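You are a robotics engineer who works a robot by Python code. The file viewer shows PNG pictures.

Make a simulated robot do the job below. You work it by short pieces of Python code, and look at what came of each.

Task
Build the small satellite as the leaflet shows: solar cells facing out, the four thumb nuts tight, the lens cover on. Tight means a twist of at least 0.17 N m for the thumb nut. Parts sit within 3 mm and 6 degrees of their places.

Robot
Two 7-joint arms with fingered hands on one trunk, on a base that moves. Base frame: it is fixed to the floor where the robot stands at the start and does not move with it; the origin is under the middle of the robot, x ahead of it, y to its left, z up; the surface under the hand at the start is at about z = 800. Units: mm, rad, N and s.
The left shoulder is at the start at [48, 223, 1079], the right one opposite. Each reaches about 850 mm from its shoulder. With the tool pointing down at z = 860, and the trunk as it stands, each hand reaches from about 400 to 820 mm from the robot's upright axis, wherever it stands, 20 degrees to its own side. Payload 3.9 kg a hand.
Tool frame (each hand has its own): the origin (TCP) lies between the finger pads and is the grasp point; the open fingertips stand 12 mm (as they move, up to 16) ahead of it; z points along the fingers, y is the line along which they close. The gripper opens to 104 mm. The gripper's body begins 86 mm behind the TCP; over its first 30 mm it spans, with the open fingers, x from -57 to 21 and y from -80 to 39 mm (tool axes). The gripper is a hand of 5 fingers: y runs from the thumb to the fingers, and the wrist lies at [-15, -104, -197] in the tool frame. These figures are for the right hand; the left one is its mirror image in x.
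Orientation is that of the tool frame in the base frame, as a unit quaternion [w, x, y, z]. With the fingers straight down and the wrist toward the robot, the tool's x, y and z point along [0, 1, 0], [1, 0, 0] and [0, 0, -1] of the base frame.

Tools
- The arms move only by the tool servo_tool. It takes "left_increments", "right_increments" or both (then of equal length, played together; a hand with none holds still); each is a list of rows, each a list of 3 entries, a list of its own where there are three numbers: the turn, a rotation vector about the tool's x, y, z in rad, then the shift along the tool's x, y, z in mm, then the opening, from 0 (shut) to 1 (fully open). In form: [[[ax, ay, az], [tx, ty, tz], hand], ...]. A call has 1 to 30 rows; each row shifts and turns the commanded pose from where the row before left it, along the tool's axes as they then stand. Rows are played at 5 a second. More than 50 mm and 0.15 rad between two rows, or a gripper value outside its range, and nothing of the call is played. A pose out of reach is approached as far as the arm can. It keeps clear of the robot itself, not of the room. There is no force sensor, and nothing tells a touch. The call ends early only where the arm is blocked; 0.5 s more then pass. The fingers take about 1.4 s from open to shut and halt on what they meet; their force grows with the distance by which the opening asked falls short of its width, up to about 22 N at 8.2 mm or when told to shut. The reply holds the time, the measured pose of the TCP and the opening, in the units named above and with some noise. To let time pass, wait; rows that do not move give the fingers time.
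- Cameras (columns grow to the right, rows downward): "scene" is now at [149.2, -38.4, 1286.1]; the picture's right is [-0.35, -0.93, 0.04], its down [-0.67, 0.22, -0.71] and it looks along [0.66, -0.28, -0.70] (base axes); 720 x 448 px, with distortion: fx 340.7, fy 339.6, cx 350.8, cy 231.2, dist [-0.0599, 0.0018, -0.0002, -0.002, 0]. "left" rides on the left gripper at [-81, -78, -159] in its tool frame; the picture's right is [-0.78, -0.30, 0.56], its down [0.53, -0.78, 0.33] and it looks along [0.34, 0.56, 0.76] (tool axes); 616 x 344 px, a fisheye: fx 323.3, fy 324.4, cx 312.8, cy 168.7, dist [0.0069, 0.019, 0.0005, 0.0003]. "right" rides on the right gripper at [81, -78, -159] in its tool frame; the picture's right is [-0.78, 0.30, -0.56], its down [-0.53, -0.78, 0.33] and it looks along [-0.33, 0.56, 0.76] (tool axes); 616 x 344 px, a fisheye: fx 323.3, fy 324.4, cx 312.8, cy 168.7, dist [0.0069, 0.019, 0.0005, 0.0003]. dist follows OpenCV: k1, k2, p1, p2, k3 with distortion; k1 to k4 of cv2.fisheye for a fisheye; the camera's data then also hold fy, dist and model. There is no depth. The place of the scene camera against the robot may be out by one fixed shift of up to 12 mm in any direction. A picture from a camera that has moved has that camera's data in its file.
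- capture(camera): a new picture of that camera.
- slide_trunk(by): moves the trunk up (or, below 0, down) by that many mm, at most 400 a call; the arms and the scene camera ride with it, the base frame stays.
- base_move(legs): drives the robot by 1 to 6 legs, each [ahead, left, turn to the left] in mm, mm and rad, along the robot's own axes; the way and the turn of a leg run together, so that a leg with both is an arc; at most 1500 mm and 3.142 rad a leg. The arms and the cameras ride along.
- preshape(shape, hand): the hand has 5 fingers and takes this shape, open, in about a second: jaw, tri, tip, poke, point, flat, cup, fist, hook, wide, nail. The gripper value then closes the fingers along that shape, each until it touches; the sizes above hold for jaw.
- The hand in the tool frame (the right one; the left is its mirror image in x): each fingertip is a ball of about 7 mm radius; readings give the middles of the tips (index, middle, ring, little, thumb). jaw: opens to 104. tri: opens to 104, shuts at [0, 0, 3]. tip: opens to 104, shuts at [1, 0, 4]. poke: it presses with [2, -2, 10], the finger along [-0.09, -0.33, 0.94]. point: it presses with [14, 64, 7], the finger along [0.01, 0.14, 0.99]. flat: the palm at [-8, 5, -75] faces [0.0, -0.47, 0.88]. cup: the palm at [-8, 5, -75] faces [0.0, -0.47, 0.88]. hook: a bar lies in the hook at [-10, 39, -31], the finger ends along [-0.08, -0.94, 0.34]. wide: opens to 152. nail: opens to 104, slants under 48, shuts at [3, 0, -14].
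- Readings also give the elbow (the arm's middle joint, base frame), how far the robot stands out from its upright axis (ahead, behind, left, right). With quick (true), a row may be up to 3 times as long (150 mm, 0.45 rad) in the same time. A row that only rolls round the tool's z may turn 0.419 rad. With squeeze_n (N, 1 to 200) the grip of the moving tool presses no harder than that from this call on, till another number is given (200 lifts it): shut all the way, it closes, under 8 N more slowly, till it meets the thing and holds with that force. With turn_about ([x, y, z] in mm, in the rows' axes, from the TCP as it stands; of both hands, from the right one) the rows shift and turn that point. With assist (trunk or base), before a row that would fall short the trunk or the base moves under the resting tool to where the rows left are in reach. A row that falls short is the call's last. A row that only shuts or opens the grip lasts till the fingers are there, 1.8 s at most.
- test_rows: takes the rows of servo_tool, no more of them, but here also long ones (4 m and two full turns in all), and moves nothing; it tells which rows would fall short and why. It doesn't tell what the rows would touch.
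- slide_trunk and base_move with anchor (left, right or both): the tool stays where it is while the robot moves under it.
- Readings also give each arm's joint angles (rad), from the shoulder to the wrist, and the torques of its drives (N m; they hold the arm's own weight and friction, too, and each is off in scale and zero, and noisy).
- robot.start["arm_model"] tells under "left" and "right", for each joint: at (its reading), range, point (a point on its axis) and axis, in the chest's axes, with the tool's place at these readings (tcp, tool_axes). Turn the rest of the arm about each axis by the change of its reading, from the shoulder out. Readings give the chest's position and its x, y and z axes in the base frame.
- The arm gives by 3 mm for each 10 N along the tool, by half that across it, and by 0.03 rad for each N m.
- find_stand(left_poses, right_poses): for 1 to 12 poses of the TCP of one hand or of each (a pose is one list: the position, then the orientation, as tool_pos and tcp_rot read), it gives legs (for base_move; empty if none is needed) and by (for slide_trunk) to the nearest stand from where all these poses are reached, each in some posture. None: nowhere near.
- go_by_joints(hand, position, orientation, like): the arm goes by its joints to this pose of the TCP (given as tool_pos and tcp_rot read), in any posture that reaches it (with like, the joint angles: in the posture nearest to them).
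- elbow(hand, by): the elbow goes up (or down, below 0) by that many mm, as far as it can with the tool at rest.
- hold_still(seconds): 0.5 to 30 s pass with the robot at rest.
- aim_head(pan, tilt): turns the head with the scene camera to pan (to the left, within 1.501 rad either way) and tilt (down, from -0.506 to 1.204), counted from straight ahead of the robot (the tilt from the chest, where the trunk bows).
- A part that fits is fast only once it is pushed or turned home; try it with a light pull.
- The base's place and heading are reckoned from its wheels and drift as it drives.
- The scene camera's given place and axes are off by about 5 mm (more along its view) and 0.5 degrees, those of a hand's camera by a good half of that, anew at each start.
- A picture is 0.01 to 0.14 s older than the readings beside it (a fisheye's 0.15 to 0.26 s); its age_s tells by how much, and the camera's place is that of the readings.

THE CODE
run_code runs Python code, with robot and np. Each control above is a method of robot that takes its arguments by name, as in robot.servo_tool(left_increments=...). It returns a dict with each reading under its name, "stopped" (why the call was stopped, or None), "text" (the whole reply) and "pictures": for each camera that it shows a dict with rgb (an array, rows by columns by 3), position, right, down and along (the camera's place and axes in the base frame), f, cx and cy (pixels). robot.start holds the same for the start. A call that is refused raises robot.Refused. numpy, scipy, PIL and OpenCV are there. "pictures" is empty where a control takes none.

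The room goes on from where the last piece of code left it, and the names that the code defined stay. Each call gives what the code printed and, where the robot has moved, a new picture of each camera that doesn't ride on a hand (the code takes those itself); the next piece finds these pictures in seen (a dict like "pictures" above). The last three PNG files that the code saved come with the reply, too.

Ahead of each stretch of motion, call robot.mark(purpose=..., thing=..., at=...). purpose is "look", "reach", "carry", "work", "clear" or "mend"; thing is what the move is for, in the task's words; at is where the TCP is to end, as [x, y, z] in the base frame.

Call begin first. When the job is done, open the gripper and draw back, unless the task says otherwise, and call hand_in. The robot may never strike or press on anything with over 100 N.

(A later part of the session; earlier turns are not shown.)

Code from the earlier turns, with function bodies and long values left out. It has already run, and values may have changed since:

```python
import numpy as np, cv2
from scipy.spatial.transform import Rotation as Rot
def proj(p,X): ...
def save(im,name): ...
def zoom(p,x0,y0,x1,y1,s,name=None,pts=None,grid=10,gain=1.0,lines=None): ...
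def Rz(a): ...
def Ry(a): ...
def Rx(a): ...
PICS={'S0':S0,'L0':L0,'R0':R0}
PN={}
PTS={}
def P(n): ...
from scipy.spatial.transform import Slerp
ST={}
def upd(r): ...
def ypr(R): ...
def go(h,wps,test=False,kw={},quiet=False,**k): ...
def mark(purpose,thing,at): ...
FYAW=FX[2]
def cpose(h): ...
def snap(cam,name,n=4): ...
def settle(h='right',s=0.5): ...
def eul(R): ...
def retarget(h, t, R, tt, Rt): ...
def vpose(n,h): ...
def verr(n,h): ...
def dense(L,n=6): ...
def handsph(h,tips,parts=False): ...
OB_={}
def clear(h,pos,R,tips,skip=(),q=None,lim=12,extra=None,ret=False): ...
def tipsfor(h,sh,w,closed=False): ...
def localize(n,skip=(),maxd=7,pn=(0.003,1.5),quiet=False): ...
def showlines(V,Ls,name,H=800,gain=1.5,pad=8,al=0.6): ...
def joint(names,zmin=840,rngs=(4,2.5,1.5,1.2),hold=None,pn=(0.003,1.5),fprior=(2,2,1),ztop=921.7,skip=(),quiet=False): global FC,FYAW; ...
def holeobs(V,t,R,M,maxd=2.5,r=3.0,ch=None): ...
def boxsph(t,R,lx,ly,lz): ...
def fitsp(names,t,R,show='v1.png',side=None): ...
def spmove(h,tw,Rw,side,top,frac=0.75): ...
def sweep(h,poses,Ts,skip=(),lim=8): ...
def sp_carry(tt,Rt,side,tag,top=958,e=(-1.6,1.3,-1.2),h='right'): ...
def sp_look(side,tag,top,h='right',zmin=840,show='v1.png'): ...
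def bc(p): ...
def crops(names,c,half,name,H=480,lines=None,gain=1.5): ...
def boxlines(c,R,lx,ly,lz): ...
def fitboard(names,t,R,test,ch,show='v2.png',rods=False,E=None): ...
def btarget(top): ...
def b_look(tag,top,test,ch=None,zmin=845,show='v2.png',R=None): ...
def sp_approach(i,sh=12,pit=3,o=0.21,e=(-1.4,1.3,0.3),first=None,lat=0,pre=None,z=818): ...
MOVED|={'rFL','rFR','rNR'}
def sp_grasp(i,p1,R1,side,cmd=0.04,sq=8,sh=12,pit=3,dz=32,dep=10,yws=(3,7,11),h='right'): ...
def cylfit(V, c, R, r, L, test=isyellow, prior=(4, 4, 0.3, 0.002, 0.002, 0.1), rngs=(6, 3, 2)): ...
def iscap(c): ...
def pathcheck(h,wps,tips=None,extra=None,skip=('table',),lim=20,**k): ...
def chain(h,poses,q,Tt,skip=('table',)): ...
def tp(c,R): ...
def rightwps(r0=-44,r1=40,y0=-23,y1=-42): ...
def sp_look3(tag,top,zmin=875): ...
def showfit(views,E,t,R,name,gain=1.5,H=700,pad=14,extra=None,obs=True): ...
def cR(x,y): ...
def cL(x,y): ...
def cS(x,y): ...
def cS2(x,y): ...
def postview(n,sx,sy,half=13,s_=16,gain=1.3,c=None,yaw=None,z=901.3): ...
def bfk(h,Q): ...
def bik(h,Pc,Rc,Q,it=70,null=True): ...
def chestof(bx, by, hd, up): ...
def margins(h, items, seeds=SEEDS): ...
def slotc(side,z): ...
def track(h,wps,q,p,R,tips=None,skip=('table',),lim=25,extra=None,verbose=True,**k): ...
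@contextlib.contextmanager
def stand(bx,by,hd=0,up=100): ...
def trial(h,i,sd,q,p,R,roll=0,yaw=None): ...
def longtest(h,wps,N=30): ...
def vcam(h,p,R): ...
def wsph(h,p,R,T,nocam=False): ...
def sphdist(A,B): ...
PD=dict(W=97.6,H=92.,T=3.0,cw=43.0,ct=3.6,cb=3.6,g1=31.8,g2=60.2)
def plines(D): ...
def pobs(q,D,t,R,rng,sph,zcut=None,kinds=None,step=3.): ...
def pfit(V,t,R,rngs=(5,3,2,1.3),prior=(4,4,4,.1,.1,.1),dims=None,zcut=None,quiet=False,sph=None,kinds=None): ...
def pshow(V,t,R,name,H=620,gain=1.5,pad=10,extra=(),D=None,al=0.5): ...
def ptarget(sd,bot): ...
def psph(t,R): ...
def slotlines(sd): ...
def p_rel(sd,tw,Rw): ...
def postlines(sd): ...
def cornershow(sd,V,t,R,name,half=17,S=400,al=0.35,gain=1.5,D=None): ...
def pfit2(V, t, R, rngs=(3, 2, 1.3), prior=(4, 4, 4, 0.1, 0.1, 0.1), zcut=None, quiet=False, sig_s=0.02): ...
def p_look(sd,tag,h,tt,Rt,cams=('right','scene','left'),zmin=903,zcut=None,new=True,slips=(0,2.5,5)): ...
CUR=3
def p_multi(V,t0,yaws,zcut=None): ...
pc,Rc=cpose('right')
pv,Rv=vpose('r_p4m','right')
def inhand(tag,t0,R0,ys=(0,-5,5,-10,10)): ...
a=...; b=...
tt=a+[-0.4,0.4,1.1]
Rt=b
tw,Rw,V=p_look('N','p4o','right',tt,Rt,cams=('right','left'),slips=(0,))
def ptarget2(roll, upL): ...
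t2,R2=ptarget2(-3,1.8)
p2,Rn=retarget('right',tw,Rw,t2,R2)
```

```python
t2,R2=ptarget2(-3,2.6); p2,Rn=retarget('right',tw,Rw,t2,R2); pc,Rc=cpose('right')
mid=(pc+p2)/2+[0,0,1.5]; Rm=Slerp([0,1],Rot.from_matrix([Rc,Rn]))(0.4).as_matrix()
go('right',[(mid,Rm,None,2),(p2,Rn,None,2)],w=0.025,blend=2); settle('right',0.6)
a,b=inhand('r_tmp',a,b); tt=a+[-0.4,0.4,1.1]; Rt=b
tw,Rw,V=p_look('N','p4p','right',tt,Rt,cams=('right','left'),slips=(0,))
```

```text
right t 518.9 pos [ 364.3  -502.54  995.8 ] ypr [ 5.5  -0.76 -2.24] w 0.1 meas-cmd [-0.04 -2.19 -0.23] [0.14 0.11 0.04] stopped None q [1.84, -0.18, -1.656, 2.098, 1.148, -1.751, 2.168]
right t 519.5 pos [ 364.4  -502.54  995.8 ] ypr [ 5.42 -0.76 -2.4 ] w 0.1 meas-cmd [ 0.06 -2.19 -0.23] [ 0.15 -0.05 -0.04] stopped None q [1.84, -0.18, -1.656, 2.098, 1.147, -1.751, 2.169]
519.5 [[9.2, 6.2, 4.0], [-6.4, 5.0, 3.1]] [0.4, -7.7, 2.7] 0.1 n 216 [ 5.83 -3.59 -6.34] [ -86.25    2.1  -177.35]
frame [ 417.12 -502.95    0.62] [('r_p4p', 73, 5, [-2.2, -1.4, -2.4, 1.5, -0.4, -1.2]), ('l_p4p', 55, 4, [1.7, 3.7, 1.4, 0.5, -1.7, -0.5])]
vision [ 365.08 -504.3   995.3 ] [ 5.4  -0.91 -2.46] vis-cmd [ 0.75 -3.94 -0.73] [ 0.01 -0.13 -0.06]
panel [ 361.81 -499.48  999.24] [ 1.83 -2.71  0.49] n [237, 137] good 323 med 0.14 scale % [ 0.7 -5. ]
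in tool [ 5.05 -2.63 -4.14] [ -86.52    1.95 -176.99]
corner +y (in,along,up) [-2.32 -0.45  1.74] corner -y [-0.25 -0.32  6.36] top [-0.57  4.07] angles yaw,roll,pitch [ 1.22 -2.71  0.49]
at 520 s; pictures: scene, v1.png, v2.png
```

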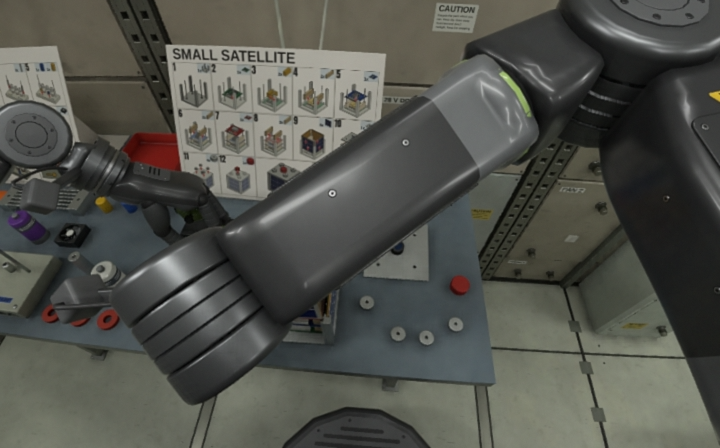

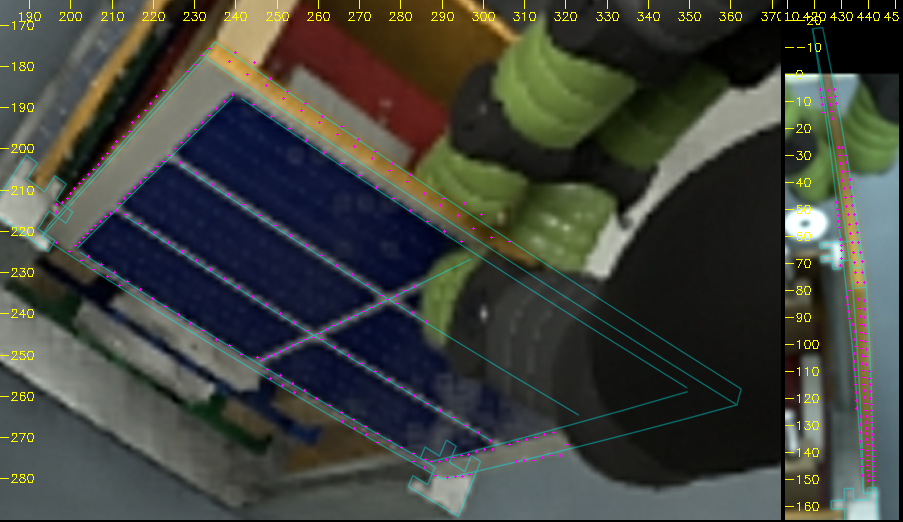

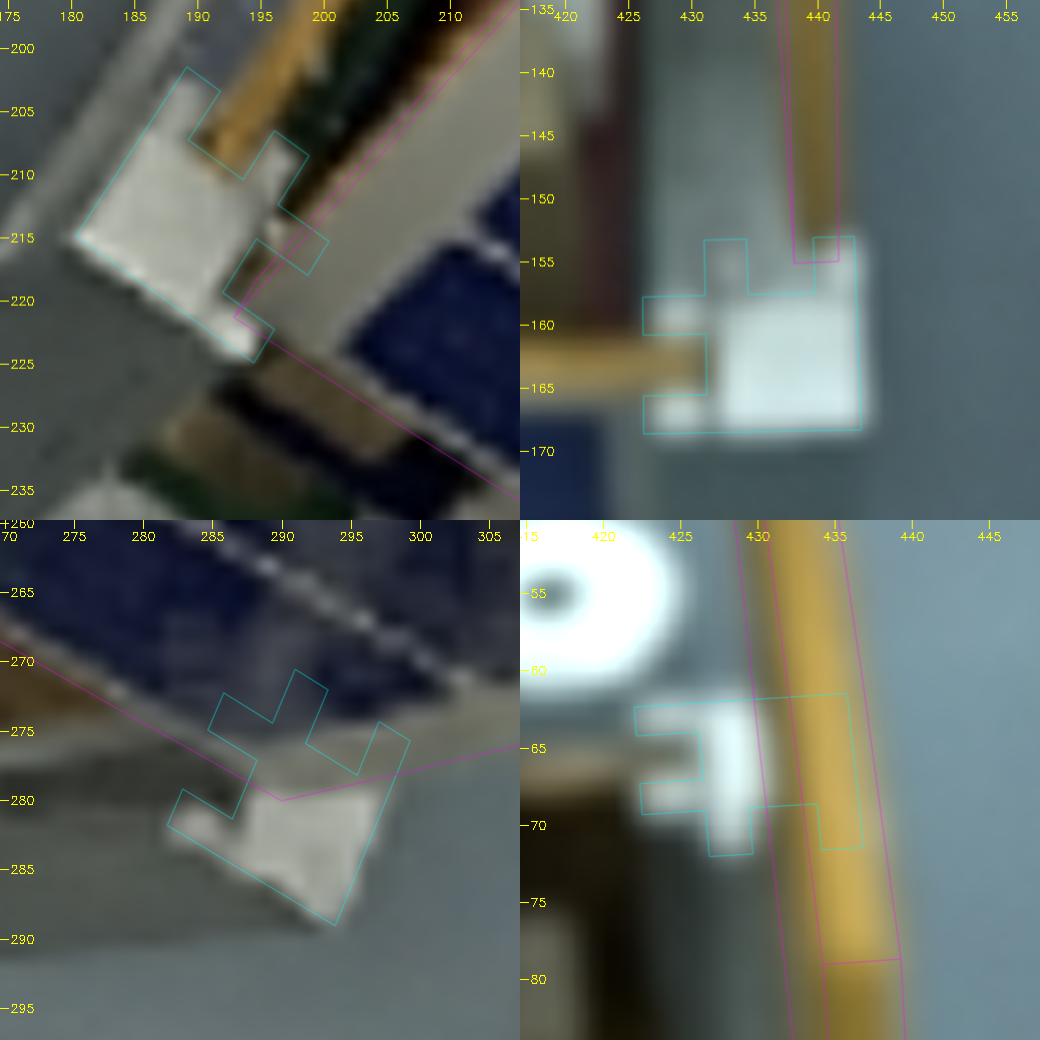

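```python
pc,Rc=cpose('right')
t2,R2=ptarget2(-2.71,1.74); R2=R2@Ry(0.49); cL=slotc('N',901.3+1.74)+Rz(FYAW)@[0,48.7,0]; t2=cL-R2@[0,PD['W']/2,-PD['H']]
p2,Rn=retarget('right',tw,Rw,t2,R2); print(p2-pc,ypr(Rn))
go('right',[(p2,Rn,None,1)],w=0.012); settle('right',0.5)
a,b=inhand('r_tmp',a,b); tt=a+[-0.6,0.6,1.6]; Rt=b
tw,Rw,V=p_look('N','p4q','right',tt,Rt,cams=('right','left'),slips=(0,))
```

```text
[1.35 0.19 0.  ] [ 4.24 -0.91 -2.34]
right t 520.7 pos [ 366.2  -502.54  996.7 ] ypr [ 4.28 -0.9  -2.4 ] w 0.1 meas-cmd [ 0.51 -2.38  0.66] [ 0.01 -0.06  0.04] stopped None q [1.838, -0.185, -1.655, 2.087, 1.157, -1.763, 2.18]
right t 521.2 pos [ 365.9  -502.64  996.4 ] ypr [ 4.28 -0.9  -2.4 ] w 0.1 meas-cmd [ 0.21 -2.48  0.36] [ 0.01 -0.06  0.04] stopped None q [1.838, -0.187, -1.656, 2.087, 1.155, -1.763, 2.182]
521.2 [[8.8, 4.7, 4.2], [-8.8, 5.5, 3.7]] [-1.4, -7.9, 2.4] 0.1 n 213 [ 5.33 -3.42 -6.3 ] [ -88.09    1.44 -176.44]
frame [ 417.16 -502.97    0.44] [('r_p4q', 77, 5, [-2.4, -2.0, -2.7, 0.9, -0.7, -1.5]), ('l_p4q', 55, 4, [2.1, 2.6, 1.0, 0.2, -1.7, -0.4])]
vision [ 366.14 -504.65  995.58] [ 4.15 -1.02 -2.39] vis-cmd [ 0.46 -4.49 -0.45] [-0.1  -0.06 -0.1 ]
panel [ 362.59 -499.69 1000.93] [ 2.17 -2.36  1.39] n [242, 131] good 322 med 0.11 scale % [-0.08 -8.96]
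in tool [ 5.11 -2.96 -5.57] [ -88.08    1.43 -176.19]
corner +y (in,along,up) [-3.47 -0.3   3.72] corner -y [-0.53 -0.17  7.75] top [0.16 3.7 ] angles yaw,roll,pitch [ 1.72 -2.36  1.39]
at 521 s; pictures: scene, v1.png, v2.png
```

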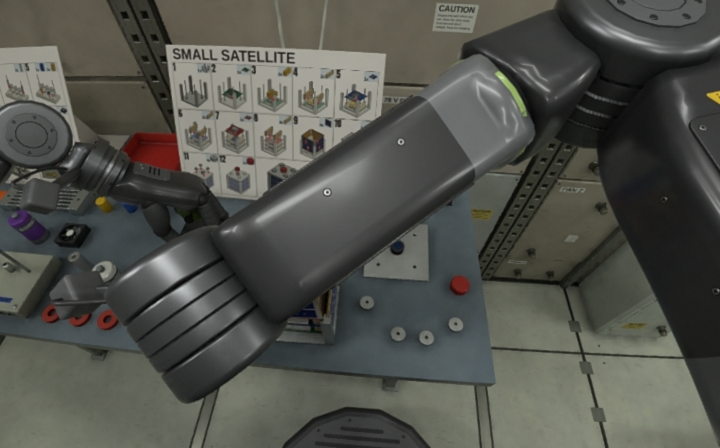

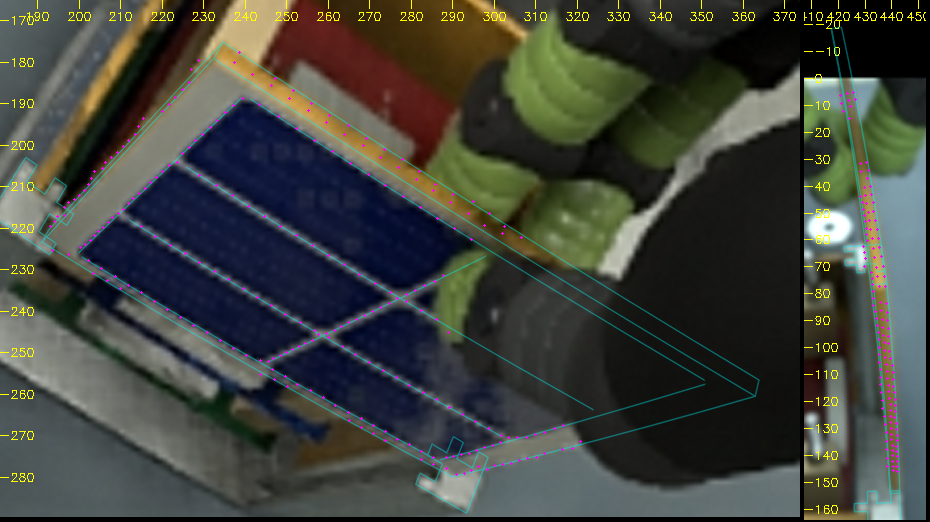

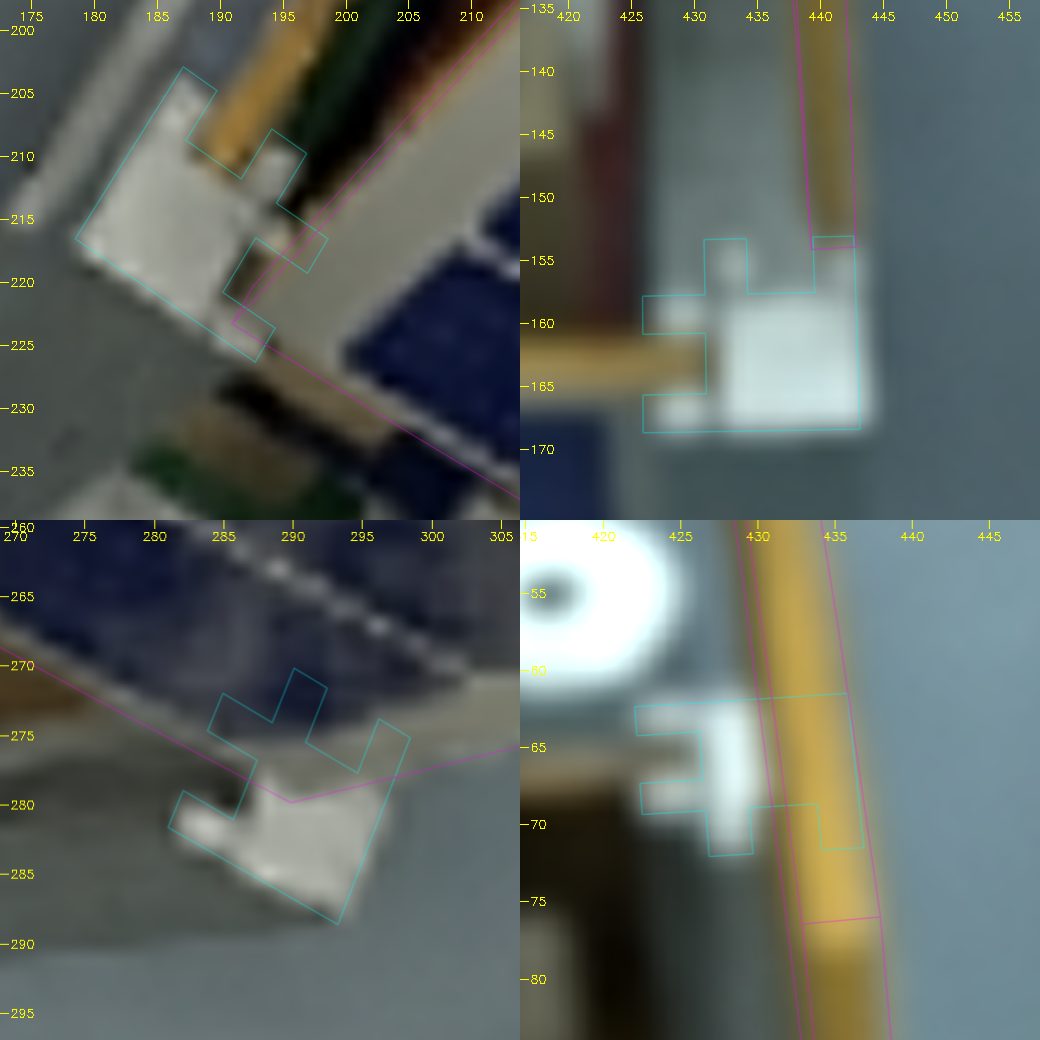

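```python
def aimL(tw,Rw,up,inn=0.,roll=None,pitch=None,yaw=0.,al=48.7):
    e=eul(Rz(-FYAW)@Rw); R2=Rz(FYAW+yaw)@Rx(e[1] if roll is None else roll)@Ry(e[2] if pitch is None else pitch)
    cL=slotc('N',901.3+up)+Rz(FYAW)@[inn,al,0]; t2=cL-R2@[0,PD['W']/2,-PD['H']]
    p2,Rn=retarget('right',tw,Rw,t2,R2); print('move',p2-cpose('right')[0],ypr(Rn)); return p2,Rn
p2,Rn=aimL(tw,Rw,2.2,inn=0.2,roll=-2.8,pitch=0.1)
go('right',[(p2,Rn,None,1)],w=0.012); settle('right',0.5)
a,b=inhand('r_tmp',a,b); tt=a+[-0.4,0.5,1.3]; Rt=b
tw,Rw,V=p_look('N','p4r','right',tt,Rt,cams=('right','left'),slips=(0,))
```

```text
move [ 0.3   0.62 -1.08] [ 2.55 -1.4  -3.61]
right t 522.4 pos [ 366.6  -500.94  994.7 ] ypr [ 2.96 -1.47 -3.61] w 0.1 meas-cmd [ 0.62 -1.4  -0.26] [-0.08 -0.01  0.4 ] stopped None q [1.843, -0.211, -1.665, 2.075, 1.155, -1.789, 2.208]
right t 522.9 pos [ 366.8  -500.84  994.5 ] ypr [ 2.96 -1.47 -3.61] w 0.1 meas-cmd [ 0.82 -1.3  -0.46] [-0.08 -0.01  0.4 ] stopped None q [1.841, -0.211, -1.665, 2.073, 1.155, -1.787, 2.208]
522.9 [[8.8, 4.7, 4.2], [-8.8, 5.5, 3.7]] [-1.4, -7.9, 2.4] 0.1 n 222 [ 5.28 -3.42 -6.28] [ -88.11    1.4  -176.39]
frame [ 417.18 -503.38    0.41] [('r_p4r', 75, 5, [-0.7, 0.6, -1.3, 0.7, -1.2, -0.6]), ('l_p4r', 55, 4, [3.6, 1.6, 1.1, -0.1, -2.4, -0.2])]
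vision [ 366.7  -503.79  994.83] [ 2.79 -1.54 -3.65] vis-cmd [ 0.72 -4.24 -0.12] [-0.14 -0.05  0.24]
panel [ 363.33 -498.99  999.51] [ 0.95 -2.75  0.15] n [246, 151] good 339 med 0.11 scale % [ 0.3  -0.37]
in tool [ 4.83 -2.81 -5.  ] [ -88.24    1.32 -176.16]
corner +y (in,along,up) [0.23 0.22 1.98] corner -y [1.15 0.33 6.66] top [0.89 4.78] angles yaw,roll,pitch [ 0.54 -2.75  0.15]
at 523 s; pictures: scene, v1.png, v2.png
```

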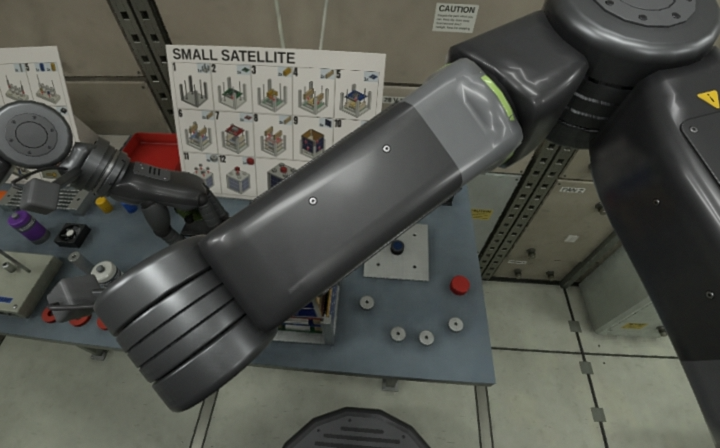

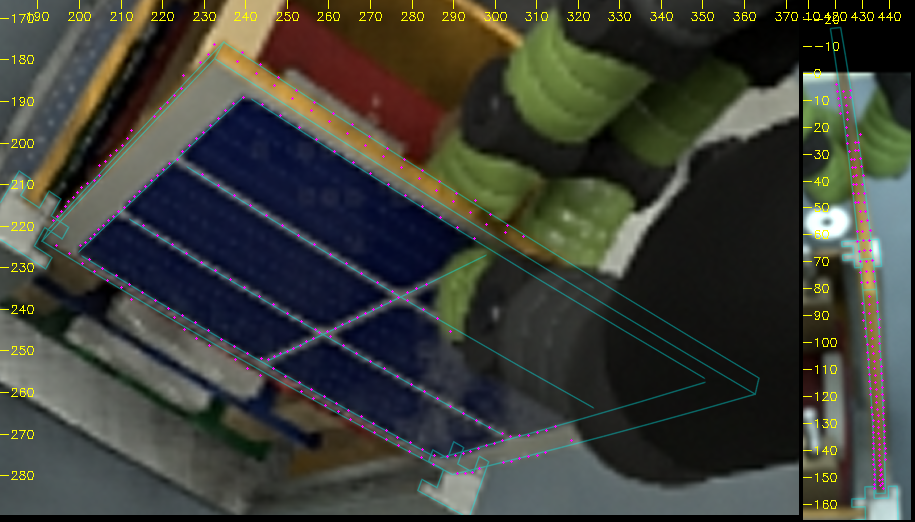

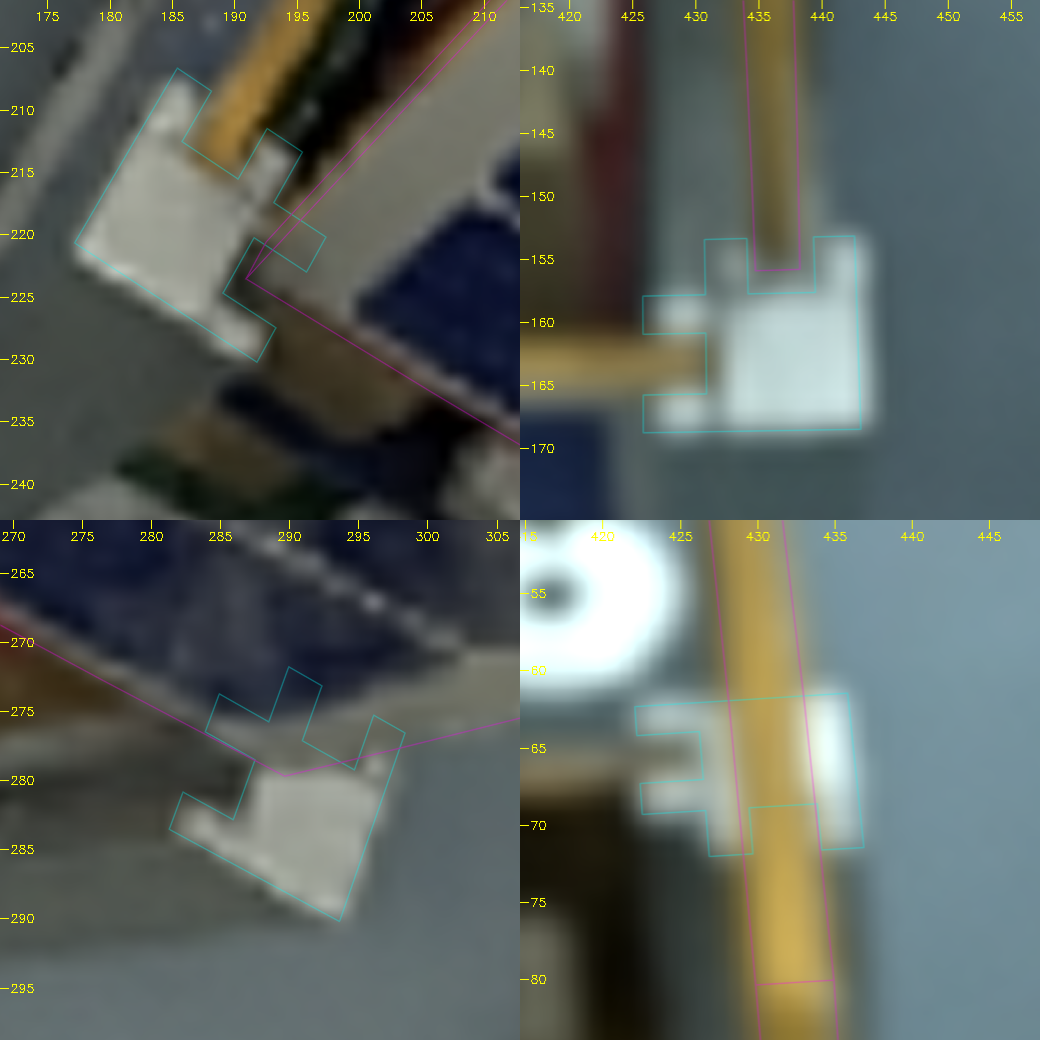

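```python
pc,Rc=cpose('right')
go('right',[(pc+[-0.7,-0.2,-0.8],Rc,None,1.2),(pc+[-0.7,-0.2,-5.0],Rc,None,1.6)],blend=0.1); settle('right',0.5)
a,b=inhand('r_tmp',a,b); tt=a+[-0.4,0.5,1.3]; Rt=b
tw,Rw,V=p_look('N','p4s','right',tt,Rt,cams=('right','left'),slips=(0,),zcut=902)
```

```text
right t 524.4 pos [ 366.1  -501.44  991.6 ] ypr [ 2.96 -1.47 -3.61] w 0.1 meas-cmd [ 0.82 -1.7   1.64] [-0.08 -0.01  0.4 ] stopped None q [1.834, -0.215, -1.677, 2.075, 1.147, -1.785, 2.215]
right t 524.9 pos [ 366.3  -501.44  991.4 ] ypr [ 2.96 -1.47 -3.61] w 0.1 meas-cmd [ 1.02 -1.7   1.44] [-0.08 -0.01  0.4 ] stopped None q [1.834, -0.215, -1.679, 2.075, 1.145, -1.784, 2.215]
524.9 [[8.8, 4.7, 4.2], [-8.8, 5.5, 3.7]] [-1.4, -7.9, 2.4] 0.1 n 216 [ 5.24 -3.4  -6.28] [ -88.17    1.42 -176.34]
frame [ 417.24 -502.94    0.54] [('r_p4s', 72, 5, [-2.6, -0.8, -1.7, 1.2, -0.1, -1.0]), ('l_p4s', 52, 3, [2.5, 1.9, 0.8, 0.1, -1.7, -0.5])]
vision [ 366.38 -503.36  989.31] [ 2.77 -1.64 -3.66] vis-cmd [ 1.1  -3.62 -0.64] [-0.24 -0.06  0.22]
panel [ 363.11 -498.74  993.59] [ 1.08 -2.83  0.16] n [229, 117] good 312 med 0.10 scale % [ 0.62 -0.01]
in tool [ 4.65 -2.75 -4.59] [ -88.39    1.3  -176.13]
corner +y (in,along,up) [-0.07  0.   -4.01] corner -y [0.86 0.12 0.82] top [0.61 4.71] angles yaw,roll,pitch [ 0.54 -2.83  0.16]
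at 525 s; pictures: scene, v1.png, v2.png
```

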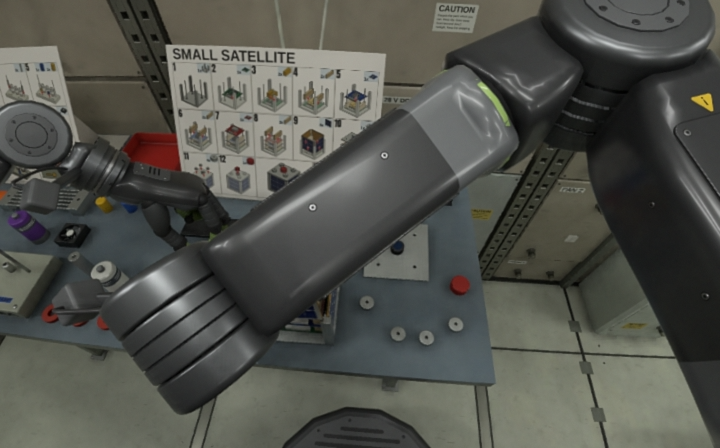

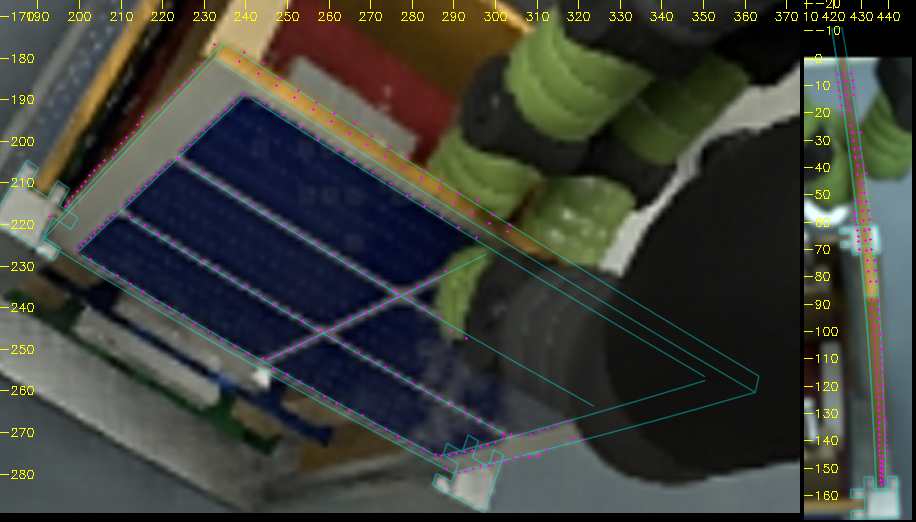

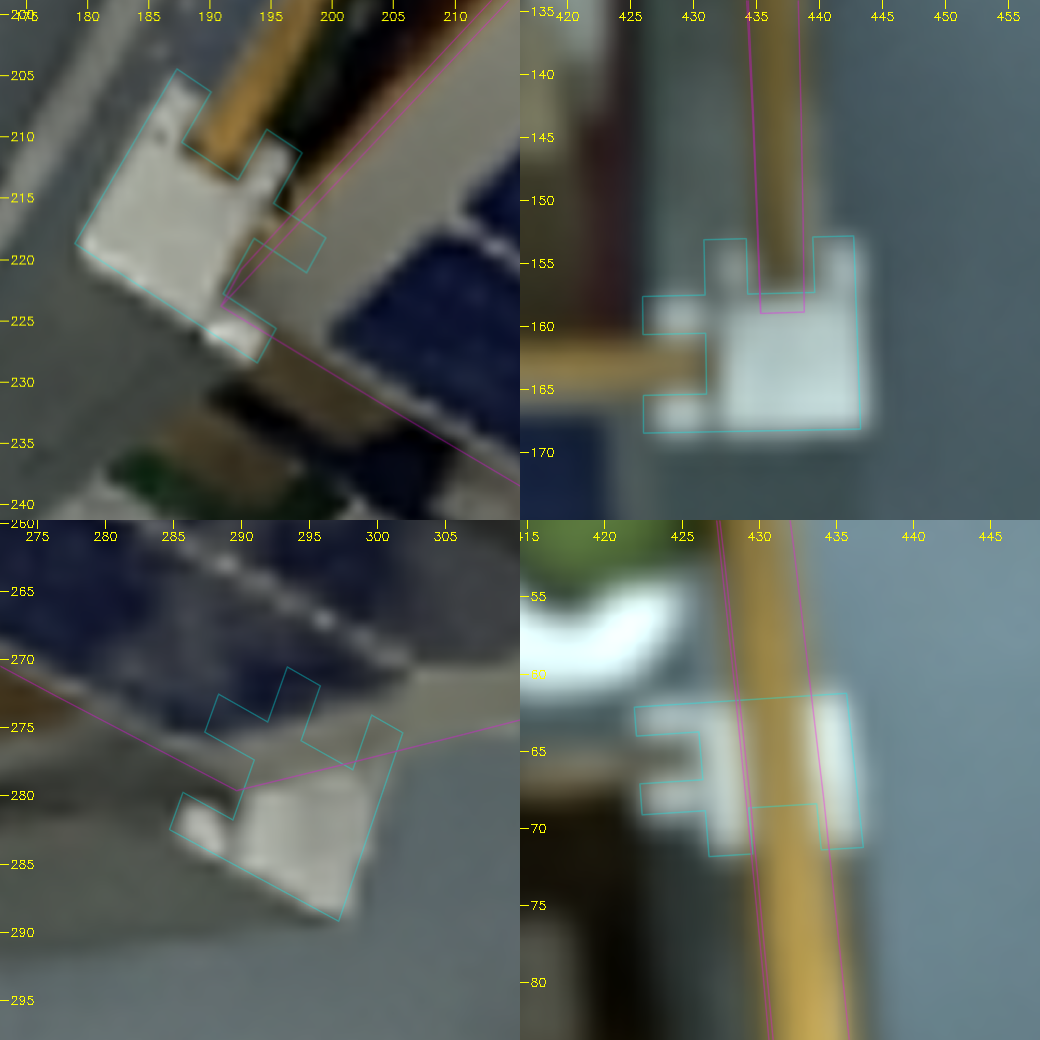

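```python
p1,R1=aimL(tw,Rw,-3.8,inn=-0.05,yaw=0.0,al=48.85)
p2,R2_=aimL(tw,Rw,-8.5,inn=-0.05,yaw=0.0,roll=-0.3,al=48.9)
go('right',[(p1,R1,None,1)],w=0.008,quiet=True)
go('right',[(p2,R2_,None,2)],w=0.015); settle('right',0.5)
a,b=inhand('r_tmp',a,b); tt=a+[-0.4,0.5,1.3]; Rt=b
tw,Rw,V=p_look('N','p4t','right',tt,Rt,cams=('right','left'),slips=(0,),zcut=902)
```

```text
move [-0.41 -0.08  0.21] [ 2.01 -1.4  -3.61]
move [-0.37 -4.08 -6.57] [ 2.01  1.13 -3.67]
right t 527.2 pos [ 365.2  -504.04  983.1 ] ypr [ 2.07  1.15 -3.83] w 0.1 meas-cmd [ 0.29 -0.22 -0.28] [ 0.02 -0.16  0.05] stopped None q [1.778, -0.188, -1.679, 2.112, 1.084, -1.812, 2.25]
right t 527.7 pos [ 365.3  -504.04  983.1 ] ypr [ 2.06  0.98 -3.99] w 0.1 meas-cmd [ 0.39 -0.22 -0.28] [-0.14 -0.32  0.05] stopped None q [1.778, -0.188, -1.679, 2.112, 1.084, -1.812, 2.25]
527.7 [[8.8, 4.7, 4.2], [-8.8, 5.5, 3.7]] [-1.4, -7.9, 2.4] 0.1 n 213 [ 5.04 -3.4  -6.33] [ -89.29    1.1  -175.8 ]
frame [ 417.12 -502.9     0.49] [('r_p4t', 80, 5, [-1.2, 0.1, -1.7, -0.9, 0.0, -0.5]), ('l_p4t', 59, 3, [2.3, 1.4, 0.7, 0.1, -1.9, -1.0])]
vision [ 366.62 -507.68  982.52] [ 1.92  0.86 -3.84] vis-cmd [ 1.72 -3.86 -0.86] [-0.27 -0.18 -0.1 ]
panel [ 363.38 -503.44  987.03] [ 1.41 -0.06  0.53] n [182, 119] good 287 med 0.09 scale % [0.74 0.84]
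in tool [ 4.41 -2.8  -4.64] [ -89.56    0.95 -175.64]
corner +y (in,along,up) [-0.69 -0.2  -8.31] corner -y [ 0.87 -0.19 -8.21] top [ 0.95 -0.08] angles yaw,roll,pitch [ 0.92 -0.06  0.53]
at 528 s; pictures: scene, v1.png, v2.png
```

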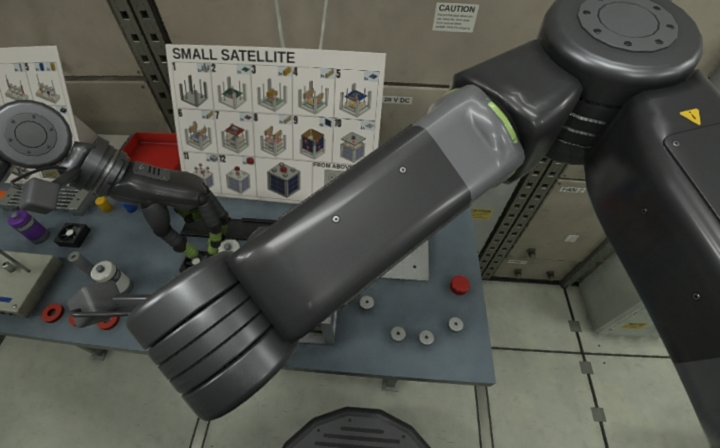

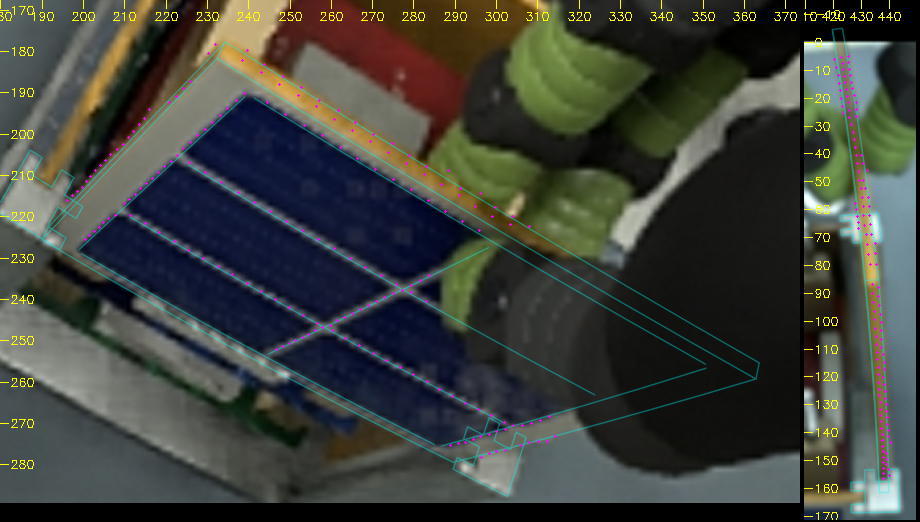

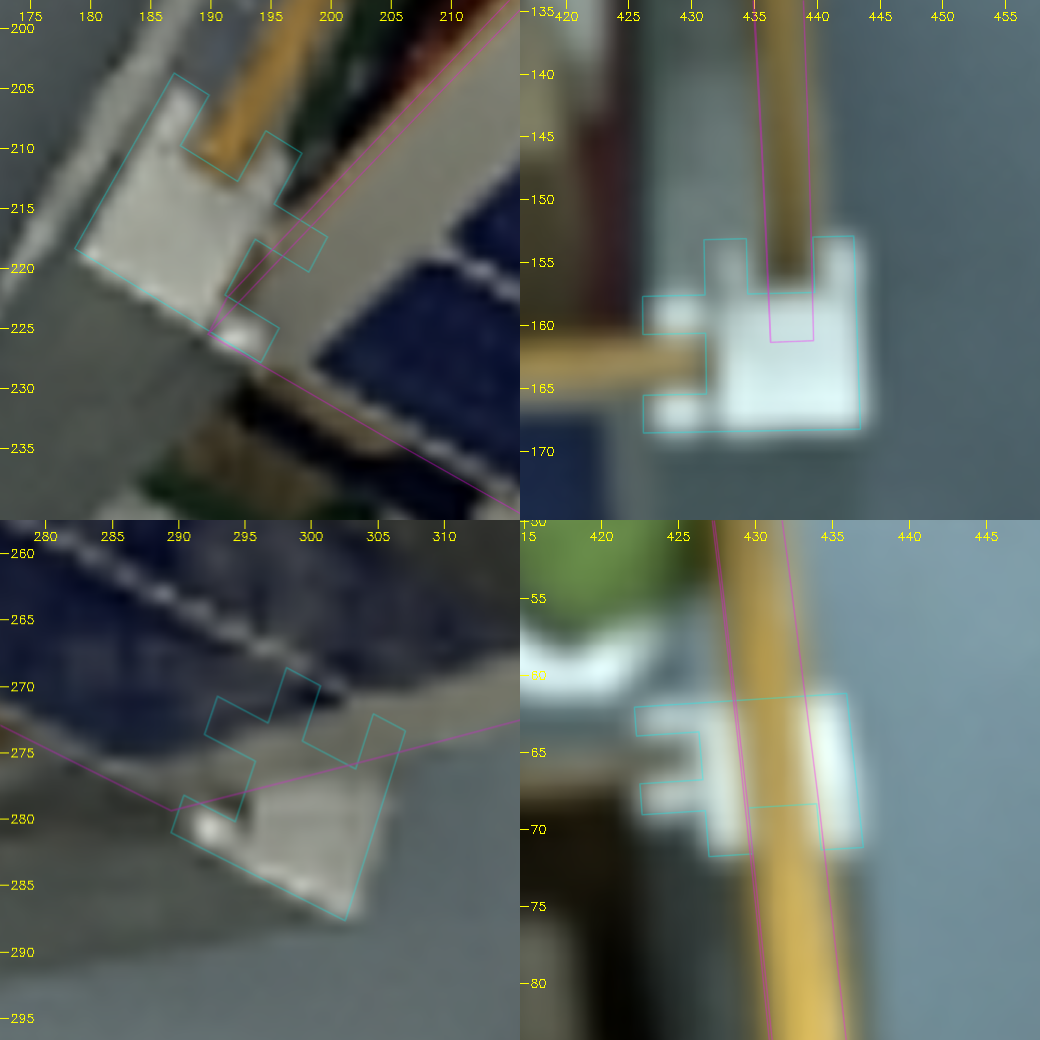

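```python
pc,Rc=cpose('right'); pv,Rv=vpose('r_p4t','right'); print(pv-pc)
T=handsph('right',ST['right_fingertips'])
for z in (915,908,903,899,896):
    print(z,clear('right',np.r_[pv[:2]-[0.9,0],z],Rv,T,skip=('table',),lim=10), '| open', clear('right',np.r_[pv[:2]-[0.9,0],z],Rv,tipsfor('right','tri',13),skip=('table',),lim=6))
print({k:o for k,o in OB_.items() if abs(np.ravel(o[1])[0]-417)<80 and len(o)>4 and abs(o[2]+503)<80})
pathcheck('right',[(np.r_[pc[:2]-[0.9,0],903],Rc,None,8)])
```

```text
[ 1.72 -3.86 -0.86]
915 [] | open []
908 [(8.7, 'spR', 'middletip')] | open []
903 [(7.8, 'spR', 'middletip'), (8.7, 'rodNR', 'ring')] | open []
899 [(4.7, 'rodNR', 'ring'), (7.4, 'spR', 'middletip')] | open [(4.9, 'rodNR', 'ring')]
896 [(1.8, 'rodNR', 'ring'), (7.2, 'spR', 'middletip')] | open [(2.0, 'rodNR', 'ring')]
{'rodNR': ('c', np.float64(383.41507790147386), np.float64(-537.1889282560722), 2.3, 790, 921.7), 'postNR': ('b', np.float64(364.97550030282264), np.float64(-555.9479788179563), np.float64(7.0), np.float64(7.0), 790, 901.3, 0.49206122236543565), 'rodNL': ('c', np.float64(382.8310950654571), np.float64(-469.19143591961), 2.3, 790, 921.7), 'postNL': ('b', np.float64(364.0720445035731), np.float64(-450.7518583209588), np.float64(7.0), np.float64(7.0), 790, 901.3, 0.49206122236543565), 'rodFR': ('c', np.float64(451.4125702379361), np.float64(-536.6049454200554), 2.3, 790, 921.7), 'postFR': ('b', np.float64(470.17162079982006), np.float64(-555.0445230187067), np.float64(7.0), np.float64(7.0), 790, 901.3, 0.49206122236543565), 'rodFL': ('c', np.float64(450.8285874019193), np.float64(-468.6074530835932), 2.3, 790, 921.7), 'postFL': ('b', np.float64(469.26816500057055), np.float64(-449.84840252170926), np.float64(7.0), np.float64(7.0), 790, 901.3, 0.49206122236543565),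 'fbase': ('b', np.float64(416.99794098993505), np.float64(-504.261163170532), np.float64(60.0), np.float64(59.99999999999997), 790, 805, 0), 'board': ('b', np.float64(417.2665150275064), np.float64(-503.43899079865673), np.float64(44.0), np.float64(44.0), 790, 872.9, 0), 'shield': ('b', np.float64(421.7665150275064), np.float64(-503.43899079865673), np.float64(15.0), np.float64(18.0), 790, 885, 0), 'spL': ('b', np.float64(416.577273268131), np.float64(-469.2237807011874), np.float64(41.0), np.float64(6.0), 790, 901.7, 0), 'spR': ('b', np.float64(416.577273268131), np.float64(-537.2237807011875), np.float64(41.0), np.float64(6.0), 790, 901.7, 0), 'panB': ('b', np.float64(471.73475964918134), np.float64(-502.9149585904761), np.float64(1.5), np.float64(49.00000000000003), 790, 900, 0), 'panR': ('b', np.float64(417.7445923017582), np.float64(-558.1021771486326), np.float64(49.0), np.float64(1.5), 790, 900, 0), 'panL': ('b', np.float64(415.74882116967456), np.float64(-448.619479307829), np.float64(49.0), np.float64(1.5), 790, 900, 0)}
12 rows; margin 0.17 err 0.0 end elbow [ 430. -746. 1189.] q [ 1.66 -0.23 -1.89  2.08  0.91 -1.73  2.34] {'rodNR': (9.4, 'ring', [364.0, -504.0, 903.0]), 'rodNL': (14.2, 'index', [364.0, -504.0, 903.0]), 'spR': (11.7, 'middletip', [364.0, -504.0, 903.0]), 'spL': (12.6, 'indextip', [364.0, -504.0, 903.0]), 'board': (19.8, 'middletip', [364.0, -504.0, 903.0])}
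at 528 s; pictures: none, as the robot has not moved
```

```python
pc,Rc=cpose('right')
Rn=Ry(-0.4)@Rz(-0.6)@Rc
go('right',[(pc+[-0.8,0.1,-15],Rn,None,5),(np.r_[pc[:2]+[-0.9,0.1],901.8],Rn,None,8)],blend=3); settle('right',0.5)
print(ST['right_fingertips'])
snap('right','r_p4u'); snap('left','l_p4u'); snap('scene','s_p4u')
joint(['r_p4u','l_p4u'],zmin=903); verr('r_p4u','right')
save(np.vstack([zoom(P('r_p4u'),100,100,460,344,3,gain=1.5),zoom(P('l_p4u'),230,0,590,220,3,gain=1.5)]),'v3.png')
```

```text
right t 530.8 pos [ 363.6  -507.24  901.5 ] ypr [ 1.57  0.92 -3.9 ] w 0.1 meas-cmd [-0.41 -3.52 -0.3 ] [-0.21  0.16  0.16] stopped None q [1.368, -0.162, -1.763, 2.068, 0.689, -1.958, 2.124]
right t 531.3 pos [ 363.6  -507.34  901.4 ] ypr [ 1.41  1.01 -3.82] w 0.1 meas-cmd [-0.41 -3.62 -0.4 ] [-0.12  0.25  0.  ] stopped None q [1.37, -0.162, -1.765, 2.068, 0.689, -1.957, 2.126]
[[9.8, 4.6, 4.9], [-9.2, 5.1, 4.1], [-24.8, -3.8, -65.6], [-37.1, -6.2, -70.3], [-0.4, -8.1, 2.3]]
frame [ 417.12 -502.77    0.63] [('r_p4u', 74, 4, [-1.5, 1.4, -2.0, 1.1, 0.2, -0.9]), ('l_p4u', 53, 3, [2.3, 2.2, -0.1, 0.6, -1.7, -0.9])]
vision [ 365.76 -507.94  901.66] [ 1.34  0.79 -3.79] vis-cmd [ 1.75 -4.22 -0.14] [-0.35  0.27 -0.07]
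at 531 s; pictures: scene, v3.png
```

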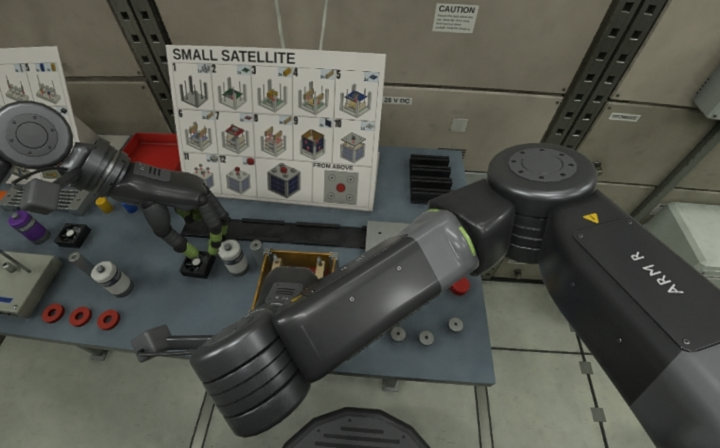

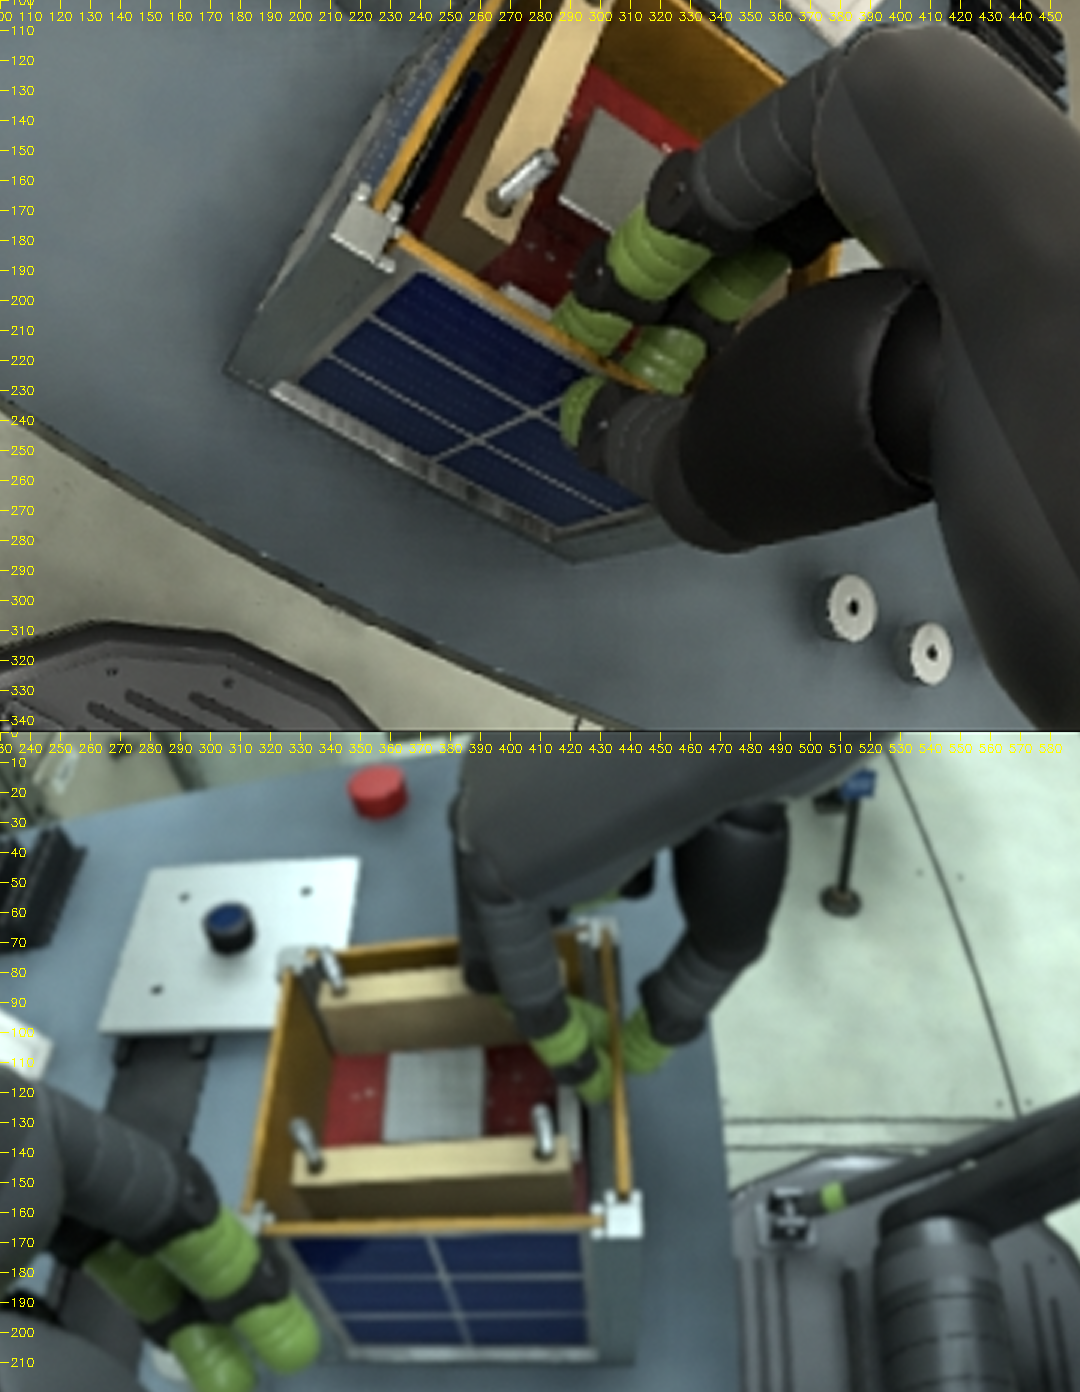

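```python
print({k:np.round(v,1).tolist() for k,v in PTS.items() if k not in MOVED})
print(OB_['topplate'],OB_['lens'],OB_.get('strip'))
TK=[k for k in PTS if k.startswith('t') and len(k)==3]; print(TK)
H=np.array([PTS[k] for k in TK]); print(H.mean(0))
cands=[(n,np.round(np.linalg.norm(P(n)['position']-H.mean(0)))) for n in PICS if PICS[n]['st']==CUR and (lambda u:(20<u[0]<590 and 20<u[1]<320))(proj(P(n),H.mean(0)))]
print(cands)
```

```text
{'fan1': [486.5, -290.8, 819.5], 'fan2': [530.1, 1.4, 819.6], 'n1': [434.0, -613.6, 814.9], 'n2': [382.5, -667.6, 814.9], 'ring2': [359.3, -107.7, 820.0], 'ring3': [364.1, -165.5, 809.1], 'tFL': [582.4, -630.0, 816.4], 'tFR': [582.4, -698.0, 816.4], 'tNL': [514.9, -630.1, 807.9], 'tNR': [514.9, -698.0, 807.7], 'tube1': [445.0, -103.9, 878.3], 'tube2': [495.5, -417.4, 878.3], 'n3': [379.6, -713.8, 814.9], 'n4': [405.8, -763.5, 814.9]}
('b', 549.0, -664.0, 60.0, 60.0, 790, 820, 0) ('c', 549, -664, 12, 790, 835) ('b', 582.5, -462.5, 37.5, 237.5, 790, 808, 0)
['tFL', 'tFR', 'tNL', 'tNR']
[ 548.66 -664.02  812.08]
[('r_q0', np.float64(460.0)), ('s_q0', np.float64(658.0)), ('l_q0', np.float64(341.0)), ('s_p3a', np.float64(658.0)), ('r_p3a', np.float64(367.0)), ('s_p3b', np.float64(658.0)), ('l_p3c', np.float64(488.0)), ('s_p3c', np.float64(660.0)), ('r_p3c', np.float64(369.0)), ('l_p3d', np.float64(486.0)), ('s_p3d', np.float64(660.0)), ('r_p3d', np.float64(369.0)), ('l_p3e', np.float64(484.0)), ('s_p3e', np.float64(660.0)), ('r_p3e', np.float64(369.0)), ('l_p3f', np.float64(478.0)), ('s_p3f', np.float64(660.0)), ('r_p3f', np.float64(369.0)), ('l_p3h', np.float64(499.0)), ('s_p3h', np.float64(658.0)), ('r_p3h', np.float64(369.0)), ('s_p4a', np.float64(655.0)), ('l_p4a', np.float64(507.0)), ('s_p4b', np.float64(658.0)), ('r_p4d', np.float64(495.0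)), ('s_p4d', np.float64(661.0)), ('l_p4d', np.float64(506.0)), ('r_p4e', np.float64(495.0)), ('l_p4e', np.float64(506.0)), ('r_p4f', np.float64(492.0)), ('l_p4f', np.float64(506.0)), ('r_p4h', np.float64(492.0)), ('l_p4h', np.float64(507.0)), ('r_p4i', np.float64(492.0)), ('l_p4i', np.float64(507.0)), ('r_p4j', np.float64(493.0)), ('l_p4j', np.float64(506.0)), ('r_p4k', np.float64(488.0)), ('l_p4k', np.float64(506.0)), ('r_p4l', np.float64(495.0)), ('l_p4l', np.float64(506.0)), ('r_tmp', np.float64(488.0)), ('r_p4m', np.float64(495.0)), ('l_p4m', np.float64(506.0)), ('r_p4n', np.float64(495.0)), ('l_p4n', np.float64(506.0)), ('r_p4o', np.float64(495.0)), ('l_p4o', np.float64(506.0)), ('r_p4p', np.float64(499.0)), ('l_p4p', np.float64(506.0)), ('r_p4q', np.float64(499.0)), ('l_p4q', np.float64(506.0)), ('r_p4r', np.float64(499.0)), ('l_p4r', np.float64(506.0)), ('r_p4s', np.float64(496.0)), ('l_p4s', np.float64(506.0)), ('r_p4t', np.float64(488.0)), ('l_p4t', np.float64(506.0)), ('r_p4u', np.float64(438.0)), ('l_p4u', np.float64(506.0)), ('s_p4u', np.float64(659.0))]
at 531 s; pictures: none, as the robot has not moved
```

```python
tP=np.array([548.66,-664.02,812.1]); RP=Ry(-7.25)
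print(RP[:,0])
def circ(c,R,r,n=40):
    a=np.linspace(0,6.2832,n); return np.c_[r*np.cos(a),r*np.sin(a),0*a]@R.T+c
TPD=dict(S=119.,T=2.,lr=11.,lh=20.)
def tplines(t,R,D=TPD):
    s=D['S']/2; L=[]
    for z in(0,-D['T']): L.append(dense(np.array([[s,s,z],[s,-s,z],[-s,-s,z],[-s,s,z],[s,s,z]]))@R.T+t)
    for sx in(-1,1):
        for sy in(-1,1): L.append(circ(t+R@[34*sx,34*sy,0],R,2.8,16))
    for z in(0,D['lh']): L.append(circ(t+R@[0,0,z],R,D['lr']))
    return L
for n in('l_q0','r_p3a','l_p4u','r_q0'): localize(n) if n not in PN else None
showlines([P('l_q0'),P('r_p3a')],tplines(tP,RP),'v1.png',H=700,gain=1.2,al=0.45)
showlines([P('l_p4u'),P('s_p4a')],tplines(tP,RP),'v2.png',H=600,gain=1.2,al=0.45)
```

```text
[0.99 0.   0.13]
at 531 s; pictures: v1.png, v2.png
```

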